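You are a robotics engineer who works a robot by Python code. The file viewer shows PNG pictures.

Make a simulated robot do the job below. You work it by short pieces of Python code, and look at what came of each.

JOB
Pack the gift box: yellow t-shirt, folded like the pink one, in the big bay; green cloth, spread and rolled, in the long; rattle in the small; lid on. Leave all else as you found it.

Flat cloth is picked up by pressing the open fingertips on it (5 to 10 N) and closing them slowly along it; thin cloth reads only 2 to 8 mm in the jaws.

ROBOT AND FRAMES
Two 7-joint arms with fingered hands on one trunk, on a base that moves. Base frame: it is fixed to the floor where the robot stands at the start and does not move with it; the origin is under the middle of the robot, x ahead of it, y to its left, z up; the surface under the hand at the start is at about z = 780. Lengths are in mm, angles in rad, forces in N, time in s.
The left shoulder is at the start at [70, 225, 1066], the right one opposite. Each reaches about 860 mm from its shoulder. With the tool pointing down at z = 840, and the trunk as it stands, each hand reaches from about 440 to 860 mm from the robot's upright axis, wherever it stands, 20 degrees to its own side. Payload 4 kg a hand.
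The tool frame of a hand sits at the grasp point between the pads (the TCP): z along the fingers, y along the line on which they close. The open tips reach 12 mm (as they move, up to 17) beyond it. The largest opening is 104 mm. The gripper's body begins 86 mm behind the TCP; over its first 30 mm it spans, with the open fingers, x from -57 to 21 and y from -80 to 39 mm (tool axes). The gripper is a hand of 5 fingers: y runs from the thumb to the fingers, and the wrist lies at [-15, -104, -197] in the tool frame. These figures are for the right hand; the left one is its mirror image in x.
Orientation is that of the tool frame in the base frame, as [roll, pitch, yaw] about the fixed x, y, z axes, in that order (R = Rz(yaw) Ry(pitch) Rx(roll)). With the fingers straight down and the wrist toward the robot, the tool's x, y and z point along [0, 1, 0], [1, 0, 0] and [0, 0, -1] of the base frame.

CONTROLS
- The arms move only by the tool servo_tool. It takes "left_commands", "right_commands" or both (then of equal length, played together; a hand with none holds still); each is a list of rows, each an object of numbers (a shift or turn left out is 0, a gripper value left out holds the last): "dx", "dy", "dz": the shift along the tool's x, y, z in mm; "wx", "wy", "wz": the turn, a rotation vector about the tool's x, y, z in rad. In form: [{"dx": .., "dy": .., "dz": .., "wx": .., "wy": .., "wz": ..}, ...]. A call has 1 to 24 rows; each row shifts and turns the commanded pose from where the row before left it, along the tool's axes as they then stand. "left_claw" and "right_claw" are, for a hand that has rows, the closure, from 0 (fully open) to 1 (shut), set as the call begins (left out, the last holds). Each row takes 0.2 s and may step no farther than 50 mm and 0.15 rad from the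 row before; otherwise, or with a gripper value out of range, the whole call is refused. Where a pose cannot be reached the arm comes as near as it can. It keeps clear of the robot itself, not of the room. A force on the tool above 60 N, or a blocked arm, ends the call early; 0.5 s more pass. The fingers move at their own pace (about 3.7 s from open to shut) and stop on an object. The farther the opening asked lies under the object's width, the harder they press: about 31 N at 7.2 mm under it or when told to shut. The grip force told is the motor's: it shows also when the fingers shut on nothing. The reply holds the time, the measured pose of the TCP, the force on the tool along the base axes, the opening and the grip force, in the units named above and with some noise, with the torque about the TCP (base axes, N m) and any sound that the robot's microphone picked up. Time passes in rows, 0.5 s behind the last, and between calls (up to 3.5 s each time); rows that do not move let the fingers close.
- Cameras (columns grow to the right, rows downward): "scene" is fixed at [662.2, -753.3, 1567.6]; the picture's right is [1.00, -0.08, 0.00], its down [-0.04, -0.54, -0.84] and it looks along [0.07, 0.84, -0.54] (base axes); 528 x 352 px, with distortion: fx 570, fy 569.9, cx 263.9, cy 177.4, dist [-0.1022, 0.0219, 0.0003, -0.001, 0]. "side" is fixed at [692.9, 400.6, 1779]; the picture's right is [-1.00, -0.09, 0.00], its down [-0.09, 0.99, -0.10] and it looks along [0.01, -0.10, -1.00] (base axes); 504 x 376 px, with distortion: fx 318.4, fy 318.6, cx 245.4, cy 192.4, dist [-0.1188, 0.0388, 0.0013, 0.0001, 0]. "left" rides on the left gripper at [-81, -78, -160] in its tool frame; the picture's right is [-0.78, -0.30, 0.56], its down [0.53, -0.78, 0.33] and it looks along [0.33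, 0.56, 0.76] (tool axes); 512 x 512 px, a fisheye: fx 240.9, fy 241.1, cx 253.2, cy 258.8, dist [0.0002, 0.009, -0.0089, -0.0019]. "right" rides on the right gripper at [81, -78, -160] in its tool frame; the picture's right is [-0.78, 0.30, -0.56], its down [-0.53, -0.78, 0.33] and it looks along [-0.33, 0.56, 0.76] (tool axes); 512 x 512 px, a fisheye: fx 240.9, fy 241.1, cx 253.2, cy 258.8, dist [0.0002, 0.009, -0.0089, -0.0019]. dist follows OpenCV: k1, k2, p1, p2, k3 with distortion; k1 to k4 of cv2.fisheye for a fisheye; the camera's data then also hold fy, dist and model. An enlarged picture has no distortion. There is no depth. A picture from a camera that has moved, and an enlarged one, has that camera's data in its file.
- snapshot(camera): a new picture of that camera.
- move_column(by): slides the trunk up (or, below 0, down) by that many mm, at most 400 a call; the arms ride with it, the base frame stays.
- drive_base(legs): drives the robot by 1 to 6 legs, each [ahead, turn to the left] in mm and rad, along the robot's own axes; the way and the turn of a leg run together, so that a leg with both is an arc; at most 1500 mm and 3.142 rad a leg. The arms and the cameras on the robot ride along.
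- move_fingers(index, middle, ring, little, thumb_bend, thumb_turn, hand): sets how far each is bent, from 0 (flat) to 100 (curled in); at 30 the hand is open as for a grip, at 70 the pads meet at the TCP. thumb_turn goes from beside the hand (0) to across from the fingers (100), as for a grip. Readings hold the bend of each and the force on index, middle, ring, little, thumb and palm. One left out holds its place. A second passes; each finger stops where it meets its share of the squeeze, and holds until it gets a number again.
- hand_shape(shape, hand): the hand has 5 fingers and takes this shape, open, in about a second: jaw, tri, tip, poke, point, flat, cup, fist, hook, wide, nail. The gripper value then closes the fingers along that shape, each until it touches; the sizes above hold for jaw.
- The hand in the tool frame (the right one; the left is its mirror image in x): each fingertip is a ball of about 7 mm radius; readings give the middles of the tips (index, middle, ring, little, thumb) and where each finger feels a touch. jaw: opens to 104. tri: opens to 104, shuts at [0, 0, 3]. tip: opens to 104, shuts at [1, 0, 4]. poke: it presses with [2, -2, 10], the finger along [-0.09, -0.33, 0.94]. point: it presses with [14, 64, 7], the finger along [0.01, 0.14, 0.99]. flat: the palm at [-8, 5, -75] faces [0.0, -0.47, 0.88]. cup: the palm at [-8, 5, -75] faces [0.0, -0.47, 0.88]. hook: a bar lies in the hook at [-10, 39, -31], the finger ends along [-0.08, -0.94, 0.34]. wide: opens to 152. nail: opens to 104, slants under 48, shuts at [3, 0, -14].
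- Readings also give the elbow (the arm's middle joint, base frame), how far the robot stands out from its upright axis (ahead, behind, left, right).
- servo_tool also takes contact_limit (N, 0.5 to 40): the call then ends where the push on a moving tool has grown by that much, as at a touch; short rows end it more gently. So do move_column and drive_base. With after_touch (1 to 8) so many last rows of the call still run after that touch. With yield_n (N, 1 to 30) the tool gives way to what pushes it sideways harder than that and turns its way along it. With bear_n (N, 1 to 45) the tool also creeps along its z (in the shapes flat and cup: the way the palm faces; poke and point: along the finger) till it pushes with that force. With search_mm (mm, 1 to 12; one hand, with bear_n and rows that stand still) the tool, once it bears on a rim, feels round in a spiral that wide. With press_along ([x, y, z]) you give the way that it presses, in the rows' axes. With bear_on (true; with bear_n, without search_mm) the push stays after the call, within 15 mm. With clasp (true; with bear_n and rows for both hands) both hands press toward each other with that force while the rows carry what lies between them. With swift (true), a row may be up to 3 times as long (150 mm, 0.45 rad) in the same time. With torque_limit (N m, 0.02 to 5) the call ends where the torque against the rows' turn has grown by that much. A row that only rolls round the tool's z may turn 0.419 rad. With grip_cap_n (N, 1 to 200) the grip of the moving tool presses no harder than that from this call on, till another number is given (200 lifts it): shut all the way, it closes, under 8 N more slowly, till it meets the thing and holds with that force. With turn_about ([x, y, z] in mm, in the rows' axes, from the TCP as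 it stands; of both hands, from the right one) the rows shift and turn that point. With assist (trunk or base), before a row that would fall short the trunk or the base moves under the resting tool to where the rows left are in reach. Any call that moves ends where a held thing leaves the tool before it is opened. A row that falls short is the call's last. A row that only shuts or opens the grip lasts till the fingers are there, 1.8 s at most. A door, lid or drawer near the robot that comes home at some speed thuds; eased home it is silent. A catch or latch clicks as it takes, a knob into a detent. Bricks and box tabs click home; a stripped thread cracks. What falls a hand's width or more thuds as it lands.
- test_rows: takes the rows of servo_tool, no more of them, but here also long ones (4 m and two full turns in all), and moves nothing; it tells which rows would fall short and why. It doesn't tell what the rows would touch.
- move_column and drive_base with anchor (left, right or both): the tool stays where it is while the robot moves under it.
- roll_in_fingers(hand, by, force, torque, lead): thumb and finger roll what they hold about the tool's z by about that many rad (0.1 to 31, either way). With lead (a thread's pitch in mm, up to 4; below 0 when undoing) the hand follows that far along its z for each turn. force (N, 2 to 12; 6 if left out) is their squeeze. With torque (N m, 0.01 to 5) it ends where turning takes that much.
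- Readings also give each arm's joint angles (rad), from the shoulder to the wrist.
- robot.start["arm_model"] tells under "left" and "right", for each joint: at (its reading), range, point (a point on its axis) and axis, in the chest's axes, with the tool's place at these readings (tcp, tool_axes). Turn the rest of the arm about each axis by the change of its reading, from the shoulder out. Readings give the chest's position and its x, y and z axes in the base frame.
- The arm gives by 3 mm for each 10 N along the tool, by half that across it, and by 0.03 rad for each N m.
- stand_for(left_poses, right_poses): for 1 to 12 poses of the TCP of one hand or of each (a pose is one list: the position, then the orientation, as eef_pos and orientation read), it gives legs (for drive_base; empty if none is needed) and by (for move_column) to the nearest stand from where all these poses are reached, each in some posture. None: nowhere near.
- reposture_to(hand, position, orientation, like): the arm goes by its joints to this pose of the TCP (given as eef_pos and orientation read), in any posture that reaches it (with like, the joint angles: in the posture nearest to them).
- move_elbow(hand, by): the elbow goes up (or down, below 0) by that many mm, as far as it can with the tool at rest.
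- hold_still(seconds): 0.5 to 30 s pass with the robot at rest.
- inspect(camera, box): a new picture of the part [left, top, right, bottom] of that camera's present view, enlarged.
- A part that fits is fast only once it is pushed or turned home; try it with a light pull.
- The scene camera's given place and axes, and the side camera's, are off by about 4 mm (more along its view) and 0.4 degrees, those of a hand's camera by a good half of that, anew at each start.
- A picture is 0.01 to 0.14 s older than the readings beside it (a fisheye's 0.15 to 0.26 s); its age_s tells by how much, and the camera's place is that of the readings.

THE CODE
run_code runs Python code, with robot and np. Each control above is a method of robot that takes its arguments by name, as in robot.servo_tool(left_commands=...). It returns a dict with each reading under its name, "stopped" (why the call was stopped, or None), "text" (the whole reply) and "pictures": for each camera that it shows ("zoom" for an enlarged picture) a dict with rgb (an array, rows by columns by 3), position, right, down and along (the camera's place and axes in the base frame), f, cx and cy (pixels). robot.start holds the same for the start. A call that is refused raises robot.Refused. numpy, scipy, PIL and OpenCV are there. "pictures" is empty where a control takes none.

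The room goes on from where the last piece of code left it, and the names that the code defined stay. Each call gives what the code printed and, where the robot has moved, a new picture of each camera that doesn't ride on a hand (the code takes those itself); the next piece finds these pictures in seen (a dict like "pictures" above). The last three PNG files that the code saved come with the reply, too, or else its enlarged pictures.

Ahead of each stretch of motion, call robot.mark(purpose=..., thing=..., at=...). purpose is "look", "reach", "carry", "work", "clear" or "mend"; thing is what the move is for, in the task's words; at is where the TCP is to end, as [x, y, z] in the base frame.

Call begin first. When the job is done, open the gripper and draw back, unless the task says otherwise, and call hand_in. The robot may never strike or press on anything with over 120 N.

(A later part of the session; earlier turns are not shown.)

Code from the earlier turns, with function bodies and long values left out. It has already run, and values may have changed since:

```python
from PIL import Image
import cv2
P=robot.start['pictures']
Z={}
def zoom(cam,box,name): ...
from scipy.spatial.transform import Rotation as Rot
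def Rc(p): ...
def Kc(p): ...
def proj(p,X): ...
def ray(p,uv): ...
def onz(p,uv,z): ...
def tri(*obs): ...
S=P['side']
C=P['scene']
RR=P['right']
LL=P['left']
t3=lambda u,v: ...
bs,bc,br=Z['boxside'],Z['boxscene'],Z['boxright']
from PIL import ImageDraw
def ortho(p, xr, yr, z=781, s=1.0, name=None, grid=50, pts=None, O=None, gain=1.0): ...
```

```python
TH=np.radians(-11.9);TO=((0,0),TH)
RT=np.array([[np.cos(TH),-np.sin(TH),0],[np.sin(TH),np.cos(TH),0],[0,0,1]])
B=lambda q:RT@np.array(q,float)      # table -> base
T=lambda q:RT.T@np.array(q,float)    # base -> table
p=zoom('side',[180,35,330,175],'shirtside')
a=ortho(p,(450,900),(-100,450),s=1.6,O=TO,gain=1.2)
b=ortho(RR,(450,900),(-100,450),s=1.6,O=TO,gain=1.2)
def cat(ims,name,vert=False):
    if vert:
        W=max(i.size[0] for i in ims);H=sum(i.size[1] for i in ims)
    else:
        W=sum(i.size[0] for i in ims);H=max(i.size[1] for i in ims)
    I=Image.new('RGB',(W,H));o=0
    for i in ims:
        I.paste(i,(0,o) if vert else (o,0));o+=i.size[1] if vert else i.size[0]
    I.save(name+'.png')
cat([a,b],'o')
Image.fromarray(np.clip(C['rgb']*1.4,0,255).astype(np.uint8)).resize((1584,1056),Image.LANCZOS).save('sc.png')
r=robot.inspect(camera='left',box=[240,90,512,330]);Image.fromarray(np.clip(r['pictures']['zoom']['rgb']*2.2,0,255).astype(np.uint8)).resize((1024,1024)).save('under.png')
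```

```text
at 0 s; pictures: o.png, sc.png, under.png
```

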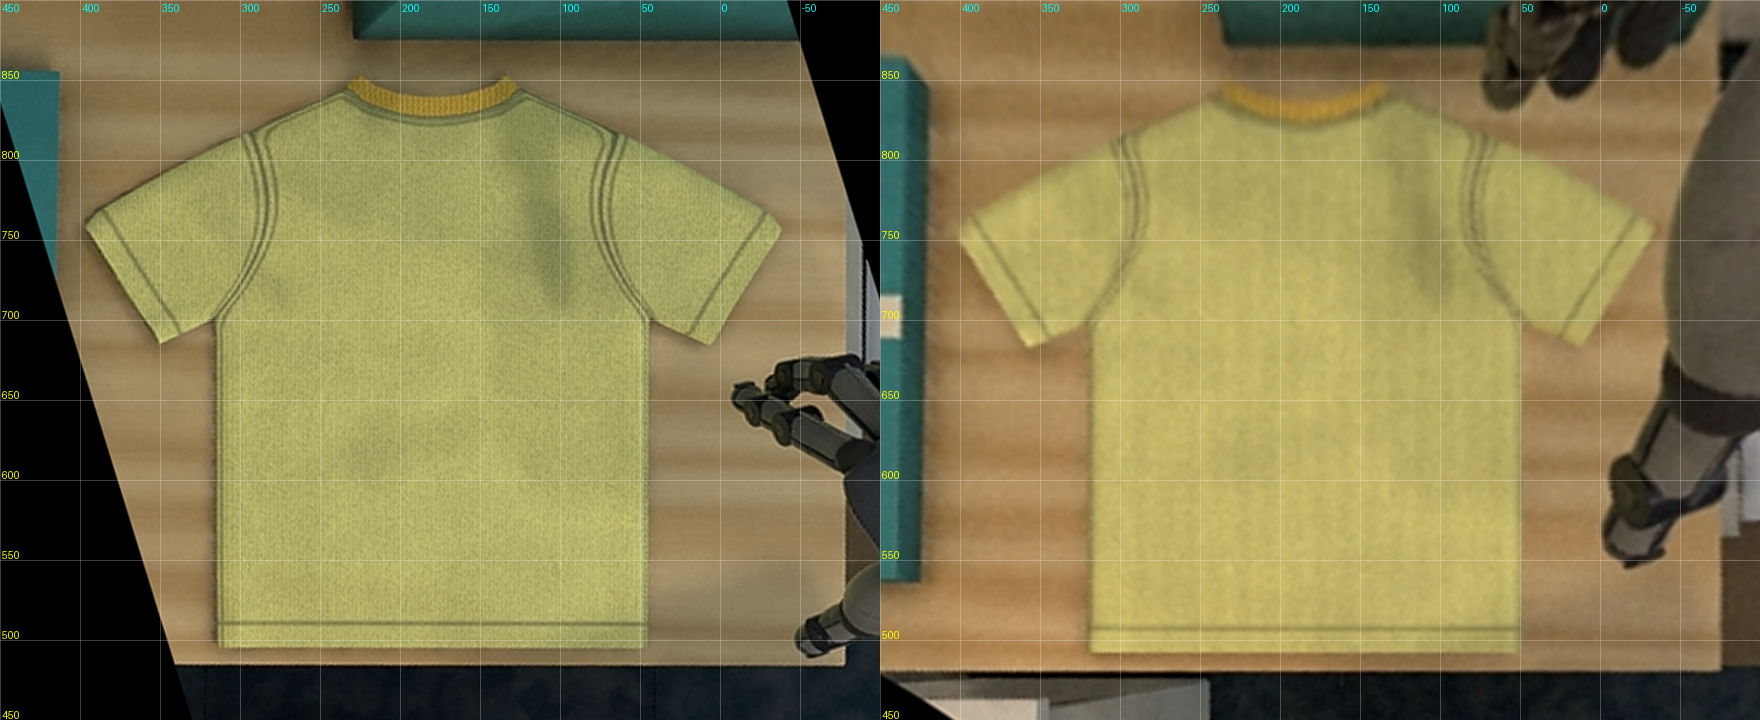

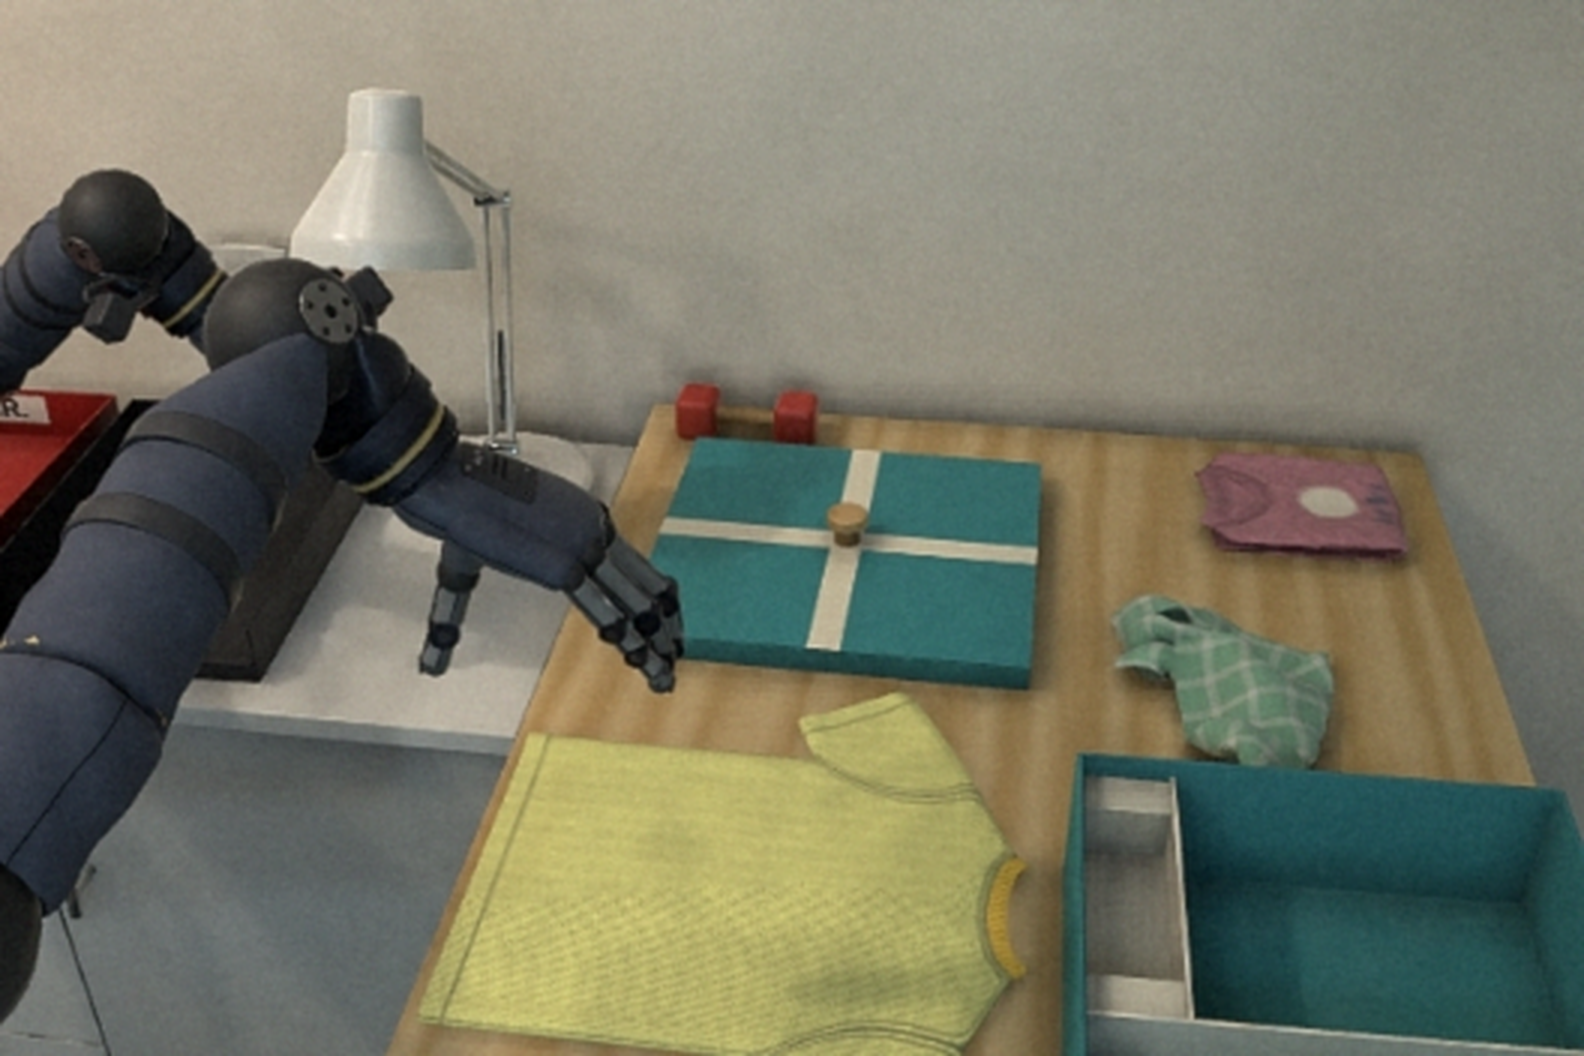

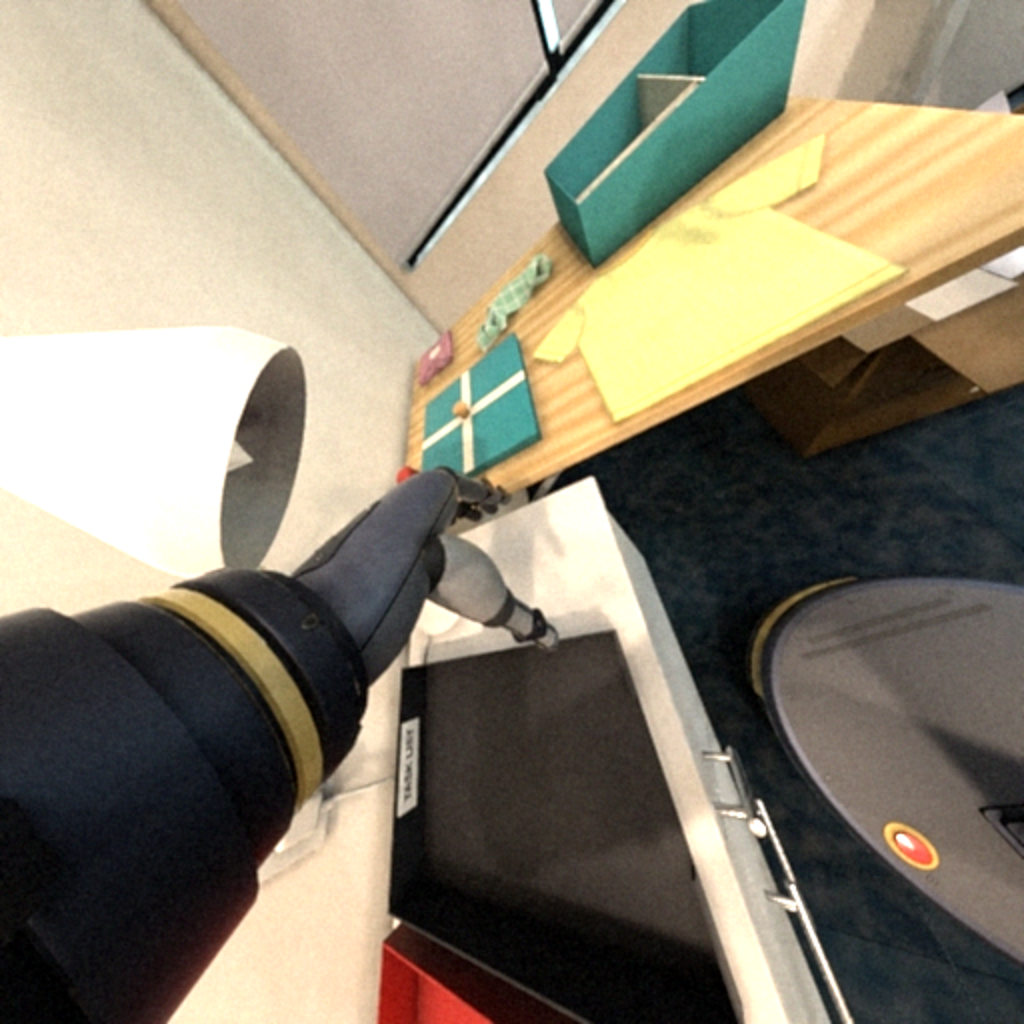

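```python
def TT(*o):
    X,e=tri(*o);return T(X).round(0),e
print('lamp top',TT((S,t3(1088,790)),(C,t3(385,94))))
print('lamp rim ctr',TT((S,t3(1050,720)),(C,t3(382,256))))
print('lamp elbow',TT((S,t3(932,1040)),(C,t3(495,198))))
print('cab corner',TT((S,t3(893,567)),(LL,t3(995,674)),(RR,t3(62,822))))
print('tray corner',TT((C,t3(262,680)),(LL,t3(1036,1093))))
print('carton NR',T(onz(RR,t3(936,1276),400)),T(onz(RR,t3(878,1377),0)))
print('carton bottom L',T(onz(LL,t3(1400,657),0)))
print('foot',T(onz(LL,t3(845,720),30)),T(onz(LL,t3(900,660),30)))
print('rattle a',TT((S,t3(721,910)),(C,t3(700,389))))
print('rattle b',TT((S,t3(634,881)),(C,t3(797,397))))
print('knob top',TT((S,t3(629,672)),(C,t3(847,513))))
for uv in [(539,488),(820,579),(728,859),(443,765)]: print('lid',T(onz(S,t3(*uv),802)))
for uv in [(339,311),(68,223),(421,53)]: print('box',T(onz(bs,uv,880)))
for uv in [(104,225),(252,111),(430,324)]: print('boxR',T(onz(br,uv,880)))
for uv in [(140,59),(346,121),(290,286),(392,135)]: print('div',T(onz(bs,uv,869)))
ortho(Z['pinkside'],(950,1250),(550,850),z=795,s=3,O=TO,name='o',gain=1.4)
p=zoom('side',[195,275,255,320],'ratside')
p=zoom('scene',[215,118,285,160],'ratscene')
```

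```text
lamp top (array([ 364.,  542., 1182.]), array([1.6, 1.6]))
lamp rim ctr (array([ 363.,  502., 1073.]), array([0.7, 0.7]))
lamp elbow (array([ 365.,  770., 1013.]), array([3.5, 3.5]))
cab corner (array([463., 373., 731.]), array([2.5, 2. , 2.8]))
tray corner (array([246., 411., 741.]), array([4.1, 4.1]))
carton NR [ 664.5 -728.2  400. ] [  478.2 -1150.2     0. ]
carton bottom L [ 651.3 -190.4    0. ]
foot [941.2 744.1  30. ] [1010.7  611.5   30. ]
rattle a (array([544., 762., 839.]), array([2.8, 2.8]))
rattle b (array([633., 761., 837.]), array([2.9, 2.9]))
knob top (array([699., 569., 837.]), array([2.2, 2.2]))
lid [848.9 416.  802. ]
lid [541.7 420.6 802. ]
lid [547.9 719.2 802. ]
lid [854.  717.6 802. ]
box [872.3 235.1 880. ]
box [1172.2  228.7  880. ]
box [878.1 -60.4 880. ]
boxR [876.1 230.7 880. ]
boxR [1166.3  231.9  880. ]
boxR [1171.8  -55.2  880. ]
div [1168.2   28.5  869. ]
div [934.4  29.7 869. ]
div [933.3 220.9 869. ]
div [882.6  30.2 869. ]
at 0 s; pictures: o.png, ratside.png, ratscene.png
```

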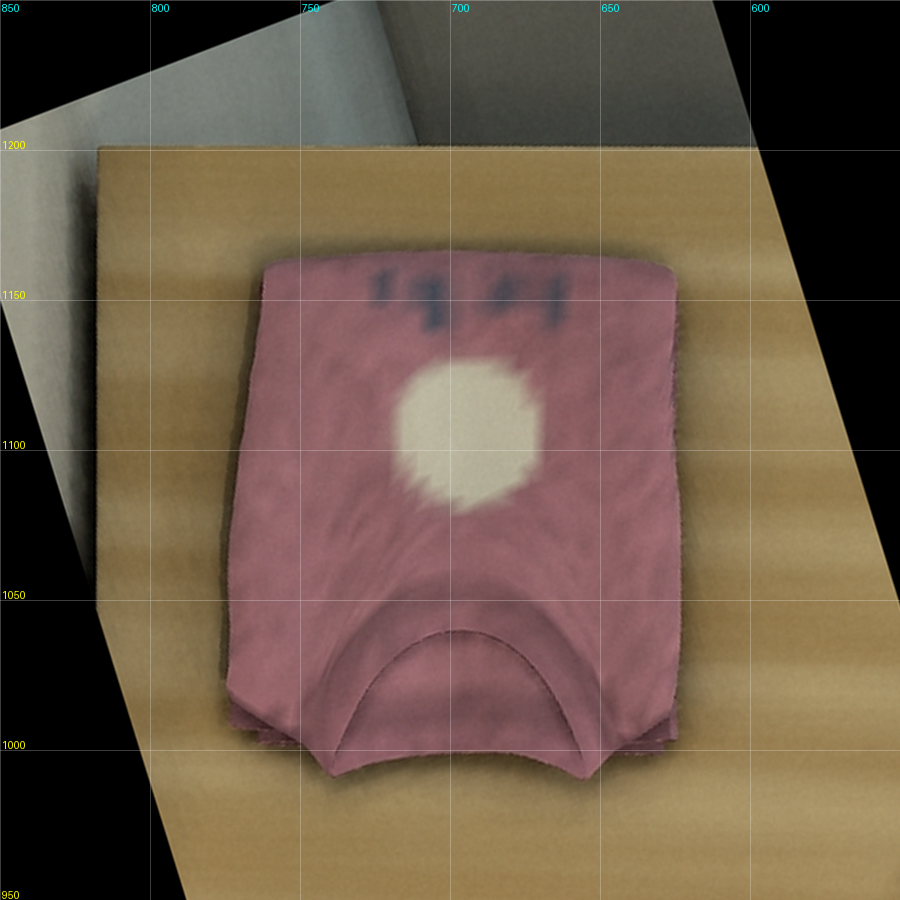

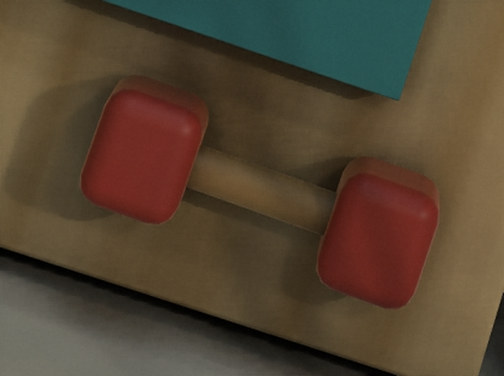

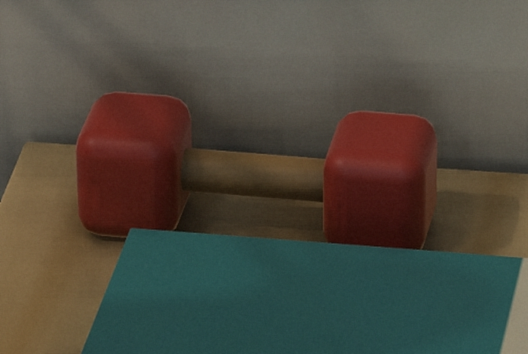

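```python
p=zoom('left',[262,85,322,145],'a')
p=zoom('right',[195,185,275,265],'b')
p=zoom('scene',[130,305,200,352],'c')
```

```text
at 0 s; pictures: a.png, b.png, c.png
```

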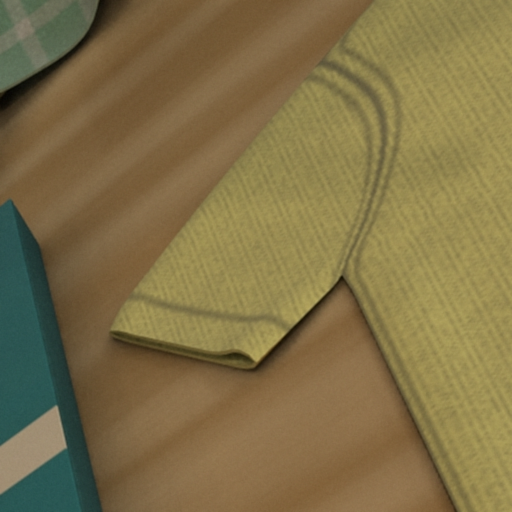

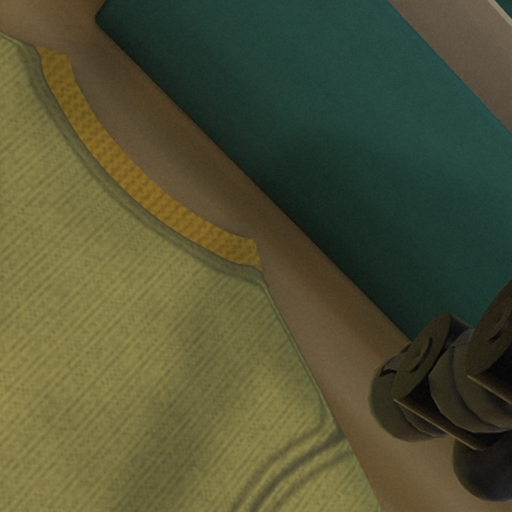

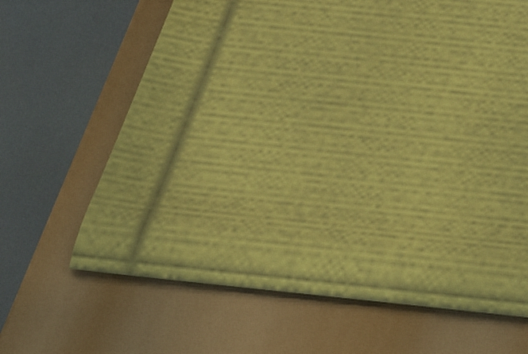

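```python
from scipy.optimize import least_squares
AM=robot.start['arm_model']
class St: pass
st=St(); st.r=robot.start
def upd(r):
    st.r={**st.r,**{k:v for k,v in r.items() if k!='pictures'}};return r
def Rw(o): return Rot.from_euler('xyz',o).as_matrix()
def pose(h):  # table frame
    return T(st.r[h+'_eef_pos']),RT.T@Rw(st.r[h+'_orientation'])
def ori(yaw=0,pitch=0,roll=0):
    # degrees, table frame. yaw: direction of tool y (thumb->fingers). pitch>0: fingers tip toward +y_tool (wrist lower, behind). roll about tool y
    R0=np.array([[0,1,0],[1,0,0],[0,0,-1.]]).T
    return Rot.from_euler('z',yaw,degrees=True).as_matrix()@R0@Rot.from_euler('x',-pitch,degrees=True).as_matrix()@Rot.from_euler('y',roll,degrees=True).as_matrix()
def fk(h,q):
    m=AM[h];R=np.eye(3);t=np.zeros(3);pts=[]
    for i in range(7):
        p=np.array(m['point'][i]);a=np.array(m['axis'][i]);a=a/np.linalg.norm(a)
        pts.append(R@p+t)
        Ri=Rot.from_rotvec(a*(q[i]-m['at'][i])).as_matrix()
        t=R@(p-Ri@p)+t;R=R@Ri
    return R@np.array(m['tcp'])+t,R@np.array(m['tool_axes']).T,np.array(pts)
def chest():
    return T(st.r['chest position']),RT.T@np.array(st.r['chest axes']).T
def mkchest(u,v,hd,z=1068.5): return np.array([u,v,z]),Rot.from_euler('z',hd,degrees=True).as_matrix()
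def swivel(h,pts):
    s,e,w=pts[1],pts[3],pts[5];n=(w-s)/np.linalg.norm(w-s)
    dn=np.array([0,0,-1.]);dn-=n*(dn@n);dn/=np.linalg.norm(dn);o=np.cross(n,dn)*(1 if h=='left' else -1)
    d=e-s;return np.degrees(np.arctan2(d@o,d@dn))
def ik(h,p,R,ch,q0,sw=None):
    pc=ch[1].T@(np.array(p)-ch[0]);Rcx=ch[1].T@R
    lo,hi=np.array(AM[h]['range']).T
    q0=np.clip(q0,lo+1e-3,hi-1e-3)
    def f(q):
        a,b,pts=fk(h,q)
        r=[*(a-pc),*(300*Rot.from_matrix(b@Rcx.T).as_rotvec()),*(0.3*(q-q0))]
        if sw is not None:r.append(0.1*(swivel(h,pts)-sw))
        return r
    s=least_squares(f,q0,bounds=(lo,hi),max_nfev=60)
    a,b,pts=fk(h,s.x)
    return s.x,np.linalg.norm(s.fun[:6]),pts@ch[1].T+ch[0],swivel(h,pts)
def lampd(P_,r):
    # distance of capsule chain to lamp shade/arm
    best=1e9
    for a,b in zip(P_[:-1],P_[1:]):
        for t in np.linspace(0,1,15):
            x=a+(b-a)*t
            for c,rr in [((363,502,1075),None),((364,520,1125),48),((364,540,1160),30)]:
                if rr is None:
                    dh=max(np.hypot(x[0]-c[0],x[1]-c[1])-68,0);d=np.hypot(dh,max(abs(x[2]-c[2])-12,0))
                else:d=np.linalg.norm(x-c)-rr
                best=min(best,d-r)
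            for s_ in np.linspace(0,1,10):
                best=min(best,np.linalg.norm(x-(np.array([364,560,1150])*(1-s_)+np.array([365,775,1013])*s_))-r-12,np.linalg.norm(x-(np.array([380,720,740])*(1-s_)+np.array([365,775,1013])*s_))-r-12)
    return best
for h in ['left','right']:
    q=np.array(st.r[h+'_joint angles']);a,b,pts=fk(h,q);print(h,swivel(h,pts),pose(h)[0],chest()[1]@a+chest()[0],lampd((pts@chest()[1].T+chest()[0])[[1,3,5]],55))
print(ori(0,30))
qL=np.array(st.r['left_joint angles']);qR=np.array(st.r['right_joint angles'])
for ch in [mkchest(150,0,0),mkchest(150,30,0,1020),mkchest(180,0,0,1068)]:
  print('stand',ch[0])
  for sw in [45,70]:
    for h,p,R in [('left',(750,-15,795),ori(-75)),('left',(750,240,800),ori(-75,30)),('left',(750,380,795),ori(-75)),('left',(750,120,800),ori(-75,-30)),
              ('right',(512,65,795),ori(80)),('right',(512,165,800),ori(80,-30)),('right',(512,300,795),ori(80)),('right',(512,200,800),ori(80,30))]:
        q,e,pts,s=ik(h,p,R,ch,qL if h=='left' else qR,sw)
        print(h,p,np.round(q,2).tolist(),'err %.1f sw %.0f'%(e,s),pts[3],'lamp %.0f'%lampd(pts[[1,3,5]],55))
```

```text
left 57.334947230633944 [306.4 424.  923.4] [306.  424.3 920.5] 63.943003457903856
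right 84.92590553336639 [ 582.6  100.1 1024. ] [ 582.5   99.9 1021. ] 353.2197841633181
[[ 0.   0.9  0.5]
 [ 1.   0.   0. ]
 [ 0.   0.5 -0.9]]
stand [ 150.     0.  1068.5]
left (750, -15, 795) [1.02, 0.2, -0.83, 1.27, 1.18, -1.35, -0.56] err 0.0 sw 45 [504.6 276.4 905.8] lamp 144
left (750, 240, 800) [0.72, 0.67, -0.38, 1.17, 1.88, -1.37, -1.29] err 0.0 sw 45 [407.5 423.  879. ] lamp 89
left (750, 380, 795) [0.95, 0.73, -0.45, 0.98, 1.44, -1.66, -1.31] err 0.0 sw 45 [435.9 437.8 934.3] lamp 53
left (750, 120, 800) [1.11, 0.21, -0.8, 1.15, 0.92, -1.81, -0.66] err 0.0 sw 45 [517.7 278.5 932.6] lamp 138
right (512, 65, 795) [0.97, 0.39, -1.21, 2.11, -2.11, 1.28, -3.0] err 0.1 sw 60 [ 480.9 -333.9  894.3] lamp 444
right (512, 165, 800) [1.09, -0.25, -1.25, 1.46, -2.13, 1.8, -3.0] err 0.1 sw 54 [ 502.1 -123.7  926.6] lamp 250
right (512, 300, 795) [1.01, -0.32, -1.28, 1.4, -2.3, 1.25, -3.0] err 0.0 sw 50 [ 482.1 -102.7  905.9] lamp 226
right (512, 200, 800) [0.79, 0.25, -1.29, 1.96, -2.41, 0.7, -3.0] err 0.0 sw 52 [ 454.4 -287.   840.9] lamp 408
left (750, -15, 795) [1.24, 0.33, -1.24, 1.26, 1.5, -1.09, -0.5] err 0.0 sw 70 [522.9 313.1 967.5] lamp 114
left (750, 240, 800) [0.9, 0.85, -0.88, 1.17, 2.27, -1.16, -1.41] err 0.0 sw 69 [407.5 463.3 934.4] lamp 44
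left (750, 380, 795) [1.13, 0.88, -0.96, 0.98, 1.82, -1.46, -1.32] err 0.0 sw 69 [427.5 467.9 981.4] lamp 12
left (750, 120, 800) [1.31, 0.33, -1.22, 1.15, 1.3, -1.6, -0.55] err 0.0 sw 70 [529.  313.3 989. ] lamp 111
right (512, 65, 795) [1.12, 0.43, -1.37, 2.11, -2.06, 1.14, -2.92] err 0.0 sw 70 [ 499.  -345.8  935.8] lamp 444
right (512, 165, 800) [1.28, -0.21, -1.42, 1.46, -1.91, 1.62, -2.92] err 0.0 sw 70 [ 525.4 -136.5  975.8] lamp 250
right (512, 300, 795) [1.23, -0.28, -1.48, 1.4, -2.1, 1.07, -2.85] err 0.0 sw 70 [ 513.9 -114.6  962.6] lamp 226
right (512, 200, 800) [1.05, 0.29, -1.54, 1.96, -2.54, 0.53, -2.64] err 0.0 sw 70 [ 499.6 -299.1  905.7] lamp 408
stand [ 150   30 1020]
left (750, -15, 795) [1.11, 0.13, -0.83, 1.24, 1.18, -1.4, -0.49] err 0.0 sw 45 [520.9 284.4 883.8] lamp 140
left (750, 240, 800) [0.77, 0.68, -0.41, 1.3, 1.86, -1.34, -1.13] err 0.0 sw 45 [416.  454.9 841.6] lamp 104
left (750, 380, 795) [1.01, 0.73, -0.47, 1.1, 1.47, -1.7, -1.16] err 0.0 sw 45 [441.9 468.9 898. ] lamp 73
left (750, 120, 800) [1.2, 0.14, -0.8, 1.12, 0.95, -1.88, -0.6] err 0.0 sw 45 [531.8 286.6 912.3] lamp 134
right (512, 65, 795) [1.01, 0.45, -1.08, 2.19, -1.98, 1.38, -3.0] err 0.1 sw 59 [ 483.2 -321.3  862.1] lamp 444
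right (512, 165, 800) [1.08, -0.23, -1.1, 1.58, -2.14, 1.98, -3.0] err 0.0 sw 47 [ 503.9 -102.1  875.9] lamp 250
right (512, 300, 795) [1.01, -0.29, -1.15, 1.55, -2.3, 1.42, -3.0] err 0.0 sw 45 [487.3 -84.5 857.4] lamp 226
right (512, 200, 800) [0.82, 0.3, -1.18, 2.09, -2.32, 0.82, -3.0] err 0.0 sw 51 [ 459.3 -275.3  803.7] lamp 408
left (750, -15, 795) [1.33, 0.26, -1.23, 1.24, 1.51, -1.15, -0.43] err 0.0 sw 70 [535.6 321.1 944.9] lamp 113
left (750, 240, 800) [0.99, 0.87, -0.92, 1.3, 2.25, -1.1, -1.26] err 0.0 sw 69 [413.5 497.6 903.9] lamp 64
left (750, 380, 795) [1.22, 0.89, -1.0, 1.1, 1.84, -1.47, -1.18] err 0.0 sw 69 [429.9 501.5 951.6] lamp 35
left (750, 120, 800) [1.39, 0.26, -1.21, 1.12, 1.33, -1.66, -0.5] err 0.0 sw 70 [539.9 320.9 967.2] lamp 108
right (512, 65, 795) [1.18, 0.51, -1.26, 2.19, -1.92, 1.22, -2.94] err 0.0 sw 70 [ 497.2 -339.7  909.8] lamp 444
right (512, 165, 800) [1.34, -0.14, -1.34, 1.58, -1.84, 1.71, -2.88] err 0.0 sw 70 [ 536.5 -130.7  947.5] lamp 250
right (512, 300, 795) [1.29, -0.2, -1.4, 1.55, -2.05, 1.17, -2.82] err 0.0 sw 70 [ 527.9 -109.7  932.7] lamp 226
right (512, 200, 800) [1.1, 0.37, -1.45, 2.09, -2.4, 0.62, -2.69] err 0.0 sw 70 [ 501.1 -296.4  875.8] lamp 408
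stand [ 180    0 1068]
left (750, -15, 795) [0.96, 0.24, -0.83, 1.42, 1.15, -1.37, -0.48] err 0.0 sw 45 [523.1 290.6 891.1] lamp 140
left (750, 240, 800) [0.6, 0.7, -0.3, 1.33, 1.86, -1.36, -1.23] err 0.0 sw 45 [409.7 433.4 864.5] lamp 90
left (750, 380, 795) [0.82, 0.78, -0.35, 1.16, 1.45, -1.69, -1.24] err 0.0 sw 45 [438.2 451.8 915.8] lamp 58
left (750, 120, 800) [1.05, 0.26, -0.79, 1.32, 0.94, -1.86, -0.57] err 0.0 sw 45 [536.3 294.8 915.7] lamp 135
right (512, 65, 795) [0.81, 0.34, -1.11, 2.2, -2.21, 1.43, -3.0] err 0.0 sw 51 [ 486.6 -317.5  853.6] lamp 444
right (512, 165, 800) [0.97, -0.29, -1.19, 1.55, -2.25, 1.91, -2.98] err 0.0 sw 45 [ 510.7 -112.5  896.1] lamp 250
right (512, 300, 795) [0.92, -0.34, -1.27, 1.49, -2.39, 1.33, -2.96] err 0.0 sw 45 [496.7 -97.2 886.3] lamp 226
right (512, 200, 800) [0.68, 0.22, -1.25, 2.04, -2.5, 0.79, -3.0] err 0.0 sw 45 [ 460.  -280.   815.8] lamp 408
left (750, -15, 795) [1.21, 0.38, -1.24, 1.42, 1.44, -1.09, -0.39] err 0.0 sw 70 [544.7 331.2 960. ] lamp 111
left (750, 240, 800) [0.79, 0.92, -0.79, 1.33, 2.24, -1.12, -1.36] err 0.0 sw 69 [409.5 479.1 926.8] lamp 43
left (750, 380, 795) [1.02, 0.97, -0.87, 1.16, 1.81, -1.45, -1.25] err 0.0 sw 69 [427.5 487.6 972. ] lamp 13
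left (750, 120, 800) [1.27, 0.39, -1.21, 1.32, 1.3, -1.62, -0.45] err 0.0 sw 70 [550.  334.6 980.5] lamp 106
right (512, 65, 795) [1.12, 0.43, -1.4, 2.2, -2.12, 1.17, -2.82] err 0.0 sw 70 [ 528.3 -344.7  932.8] lamp 444
right (512, 165, 800) [1.27, -0.22, -1.44, 1.55, -1.92, 1.64, -2.83] err 0.0 sw 70 [ 553.9 -134.8  971.9] lamp 250
right (512, 300, 795) [1.22, -0.29, -1.51, 1.49, -2.15, 1.1, -2.76] err 0.0 sw 70 [ 541.9 -112.5  958.8] lamp 226
right (512, 200, 800) [1.05, 0.28, -1.59, 2.04, -2.69, 0.59, -2.49] err 0.0 sw 70 [ 528.9 -297.1  903. ] lamp 408
at 0 s; pictures: none, as the robot has not moved
```

```python
from scipy.spatial.transform import Slerp
from scipy.interpolate import PchipInterpolator
def eul(Rt): return Rot.from_matrix(RT@Rt).as_euler('xyz').tolist()
def rows_from(seq,p0,R0):
    out=[]
    for p,R in seq:
        d=R0.T@(np.array(p)-p0);w=Rot.from_matrix(R0.T@R).as_rotvec()
        out.append(dict(dx=float(d[0]),dy=float(d[1]),dz=float(d[2]),wx=float(w[0]),wy=float(w[1]),wz=float(w[2])))
        p0,R0=np.array(p,float),R
    return out
def plan(W,step=35,rot=0.11,n=None,ease=True):
    # W: {hand:[(p,R),...]} equal counts; smooth path through the waypoints, from the present pose
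    W={h:[pose(h)]+[(np.array(p,float),R) for p,R in w] for h,w in W.items()}
    m=len(next(iter(W.values())))
    seg=[max(max(np.linalg.norm(w[i+1][0]-w[i][0])/step,Rot.from_matrix(w[i][1].T@w[i+1][1]).magnitude()/rot,1e-3) for w in W.values()) for i in range(m-1)]
    t=np.r_[0,np.cumsum(seg)]
    N=n or max(1,int(np.ceil(t[-1]*(1.15 if ease else 1))))
    while True:
        s=np.arange(1,N+1)/N
        if ease: s=0.7*s+0.3*(3*s**2-2*s**3)
        s=np.clip(s*t[-1],0,t[-1]);out={};ok=True
        for h,w in W.items():
            pp=np.array([a for a,b in w])
            Pp=PchipInterpolator(t,pp)(s);Rr=Slerp(t,Rot.from_matrix([b for a,b in w]))(s).as_matrix()
            out[h]=list(zip(Pp,Rr))
            for r in rows_from(out[h],*w[0]):
                if np.linalg.norm([r['dx'],r['dy'],r['dz']])>49 or np.linalg.norm([r['wx'],r['wy'],r['wz']])>0.147: ok=False
        if ok:return out
        N+=1
def show(hs=('left','right')):
    r=st.r
    for h in hs:
        p,R=pose(h);q=np.array(r[h+'_joint angles']);pts=fk(h,q)[2];P3=(pts@chest()[1].T+chest()[0])
        print(h,'p',p,'y',np.round(R[:,1],2).tolist(),'z',np.round(R[:,2],2).tolist(),'F',T(r[h+'_ft_force']),'w',r[h+'_gripper_width'],'g',r[h+'_grip_force'],'ff',r[h+'_finger forces'],'\n    elbow',T(r[h+'_elbow']),'sw %.0f'%swivel(h,pts),'q',np.round(q,2).tolist(),'lamp %.0f'%lampd(P3[[1,3,5]],55))
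    print('t',r['time_s'],'stopped',r.get('stopped'),'chest',chest()[0],'hd %.1f'%np.degrees(np.arctan2(chest()[1][1,0],chest()[1][0,0])))
def play(S_,claw=None,extra=0,**kw):
    rows={h:rows_from(s,*pose(h))+[{'dx':0.}]*extra for h,s in S_.items()}
    N=len(next(iter(rows.values())));k=int(np.ceil(N/24));sz=int(np.ceil(N/k))
    for i in range(0,N,sz):
        a={h+'_commands':rows[h][i:i+sz] for h in rows}
        if claw and i==0:
            for h,c in claw.items():a[h+'_claw']=c
        r=upd(robot.servo_tool(**a,**kw))
        if r['stopped']: print('STOPPED',r['stopped']);break
    for l in r['text'].split('\n'):
        if not l.startswith(('left_','right_','time_s','trunk','robot x','stands','chest')): print('  |',l)
    return r
def go(W,claw=None,step=35,rot=0.11,n=None,extra=0,ease=True,**kw): return play(plan(W,step,rot,n,ease),claw,extra,**kw)
def test(W,**kw):
    S_=plan(W,**kw);rows={h:rows_from(s,*pose(h)) for h,s in S_.items()}
    N=len(next(iter(rows.values())))
    if N>24:
        idx=np.unique(np.round(np.linspace(0,N-1,24)).astype(int));rows={h:rows_from([s[i] for i in idx],*pose(h)) for h,s in S_.items()}
    r=robot.test_rows(**{h+'_commands':v for h,v in rows.items()});print(N,'rows:',r['text']);return r
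def mark(purpose,thing,at): robot.mark(purpose=purpose,thing=thing,at=[float(x) for x in B(at)])
# pre-drive poses: those that the drive carries over the two grasp points
chA=mkchest(160,17,0);ch0=chest()
def pre(p,R,chN=chA):
    c=chest();return c[0]+c[1]@chN[1].T@(np.array(p)-chN[0]),c[1]@chN[1].T@R
pR,RRr=pre((510,72,890),ori(80));pL,RL=pre((738,0,890),ori(-70))
q,e,pts,s=ik('right',pR,RRr,chest(),np.array([0.8,0.4,-1.0,2.0,1.0,-1.4,0.2]),55);print(pR,np.round(q,2).tolist(),e,pts[3],s);qRn=q
print(pL);test({'left':[(pL,RL)]})
```

```text
[331.3 126.2 889.9] [1.06, 0.32, -1.0, 2.19, 1.2, -1.53, 0.23] 0.00014517507577979663 [ 410.6 -232.3  920.2] 54.977539477434696
[569.2 102.8 889.9]
14 rows: every row is in reach
left fingertips at the last pose, as now bent (base frame): [[592.0, -73.0, 886.0], [609.0, -68.0, 885.0], [625.0, -63.0, 889.0], [638.0, -55.0, 908.0], [558.0, 39.0, 887.0]]
at 0 s; pictures: scene, side
```

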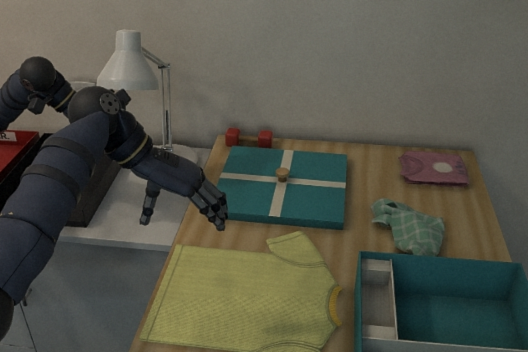

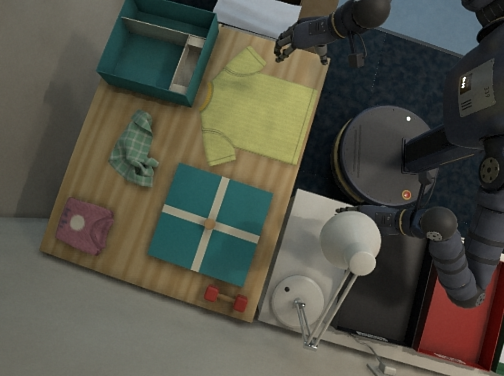

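```python
mark('reach','yellow t-shirt',pR)
r=upd(robot.reposture_to(hand='right',position=B(pR).tolist(),orientation=eul(RRr),like=qRn.tolist()))
print(r['text'][:300]);show()
```

```text
time_s: 5.7
left_eef_pos: [387.3, 351.8, 923.4]
left_orientation: [3.142, 0.0, 1.569]
left_ft_force: [-0.2, -0.1, -0.2]
left_wrist_torque: [0.01, -0.04, -0.08]
left_gripper_width: 103.7
left_grip_force: 0.1
left_shape: jaw
left_bend: [30.0, 30.0, 30.0, 30.0, 30.0, 97.0]
left_finger forces: [0.1, 0.0
left p [306.4 424.1 923.4] y [0.98, 0.2, -0.0] z [-0.0, -0.0, -1.0] F [-0.2 -0.1 -0.2] w 103.7 g 0.1 ff [0.1, 0.0, 0.0, 0.0, 0.1, 0.1] 
    elbow [-25.3 537.3 942. ] sw 57 q [-0.01, 1.16, 0.47, 2.43, 1.19, -1.67, 0.62] lamp 64
right p [331.4 126.6 890. ] y [-0.03, 1.0, -0.0] z [-0.0, -0.0, -1.0] F [-0.2  0.7 -0.2] w 103.7 g 0.0 ff [0.0, 0.0, 0.0, 0.0, 0.0, 0.1] 
    elbow [ 411.1 -234.3  922. ] sw 56 q [1.07, 0.32, -1.01, 2.19, 1.2, -1.51, 0.24] lamp 356
t 5.7 stopped None chest [   0.1    0.2 1068.3] hd 11.9
at 6 s; pictures: scene, side
```

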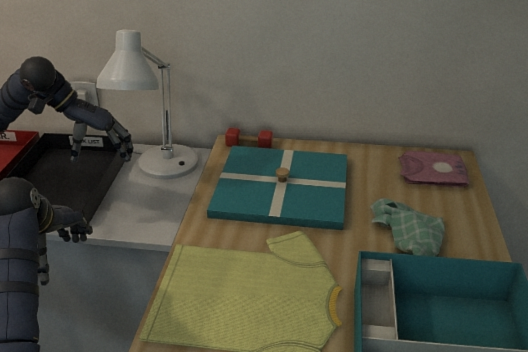

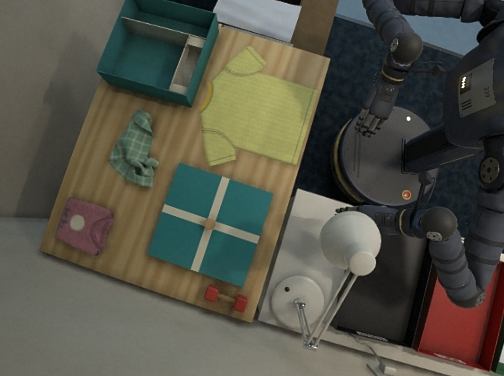

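```python
W={'left':[((405,295,905),ori(-8)),(pL,RL)]}
S_=plan(W);q=np.array(st.r['left_joint angles'])
for p,R in S_['left']:
    q,e,pts,s=ik('left',p,R,chest(),q,60);print(int(lampd(np.vstack([pts[[1,3,5]],p]),55)),end=' ')
mark('reach','yellow t-shirt',pL)
pr=pose('right');S_['right']=[pr]*len(S_['left'])
play(S_,claw={'left':0.71,'right':0.71});show()
print(st.r['left_fingertips'],st.r['right_fingertips'])
```

```text
24 28 34 42 45 38 32 28 26 27 30 34 39 43 48   | left joints allow a turn about the tool's z of: [1.396, -2.967]
  | right joints allow a turn about the tool's z of: [2.443, -3.316]
left p [569.3 102.4 889. ] y [0.53, -0.85, 0.0] z [0.0, -0.0, -1.0] F [-0.4 -0.3  0.7] w 30.7 g 0.1 ff [0.0, 0.1, 0.1, 0.0, 0.1, 0.0] 
    elbow [301.2 359.8 941. ] sw 47 q [1.13, 0.24, -0.82, 1.45, 1.2, -1.46, -0.29] lamp 88
right p [331.4 126.5 890. ] y [-0.03, 1.0, -0.0] z [0.0, -0.0, -1.0] F [-0.7  0.9 -0.1] w 30.1 g 0.1 ff [0.0, 0.0, 0.1, 0.0, 0.1, 0.0] 
    elbow [ 411.1 -234.3  922. ] sw 56 q [1.07, 0.32, -1.01, 2.19, 1.2, -1.51, 0.24] lamp 357
t 9.6 stopped None chest [   0.1    0.1 1068.5] hd 11.9
[[-5.7, 22.1, 3.5], [11.1, 21.7, 4.5], [27.2, 23.8, -0.6], [42.9, 25.3, -12.0], [1.0, -23.0, 2.7]] [[6.1, 22.0, 4.2], [-11.0, 22.2, 4.1], [-26.6, 22.7, -0.4], [-42.8, 24.9, -12.4], [0.2, -22.1, 3.2]]
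at 10 s; pictures: scene, side
```

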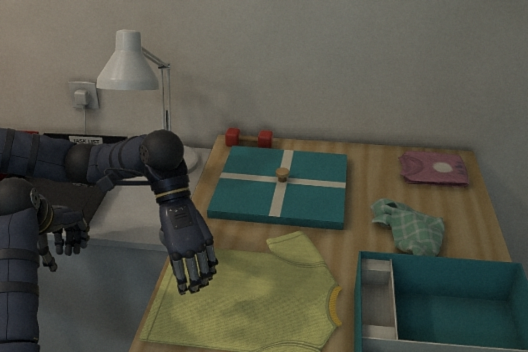

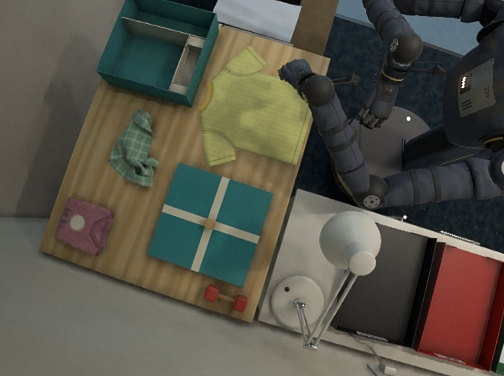

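```python
mark('reach','yellow t-shirt',(738,0,890))
r=upd(robot.drive_base(legs=[[161,-0.2077]]));show();print(r['robot x, y, heading'])
def snap(c):
    r=robot.snapshot(camera=c);upd(r);return r['pictures'][c]
def up(p,s=2,g=1.2): return Image.fromarray(np.clip(p['rgb']*g,0,255).astype(np.uint8)).resize((int(p['rgb'].shape[1]*s),int(p['rgb'].shape[0]*s)),Image.LANCZOS)
l,rr=snap('left'),snap('right')
cat([up(l,1.6),up(rr,1.6)],'h')
cat([ortho(x,(450,900),(-100,450),s=1.6,O=TO,gain=1.2) for x in (l,rr)],'o')
```

```text
left p [736.5  -0.2 889. ] y [0.34, -0.94, 0.0] z [0.0, -0.0, -1.0] F [-0.4 -0.2 -0.5] w 30.7 g 0.1 ff [0.0, 0.0, 0.0, 0.0, 0.0, 0.0] 
    elbow [528.2 306.5 941. ] sw 47 q [1.13, 0.24, -0.82, 1.45, 1.2, -1.46, -0.3] lamp 116
right p [508.3  72.1 890. ] y [0.18, 0.98, -0.0] z [-0.0, -0.0, -1.0] F [ 0.2  0.2 -1.2] w 30.2 g 0.0 ff [0.0, 0.1, 0.0, 0.0, 0.0, 0.0] 
    elbow [ 512.4 -297.7  922. ] sw 56 q [1.07, 0.32, -1.02, 2.2, 1.19, -1.51, 0.24] lamp 430
t 11.6 stopped None chest [ 158.1   16.8 1068.4] hd 0.0
[156.8, -15.4, -0.203]
at 12 s; pictures: scene, side, h.png, o.png
```

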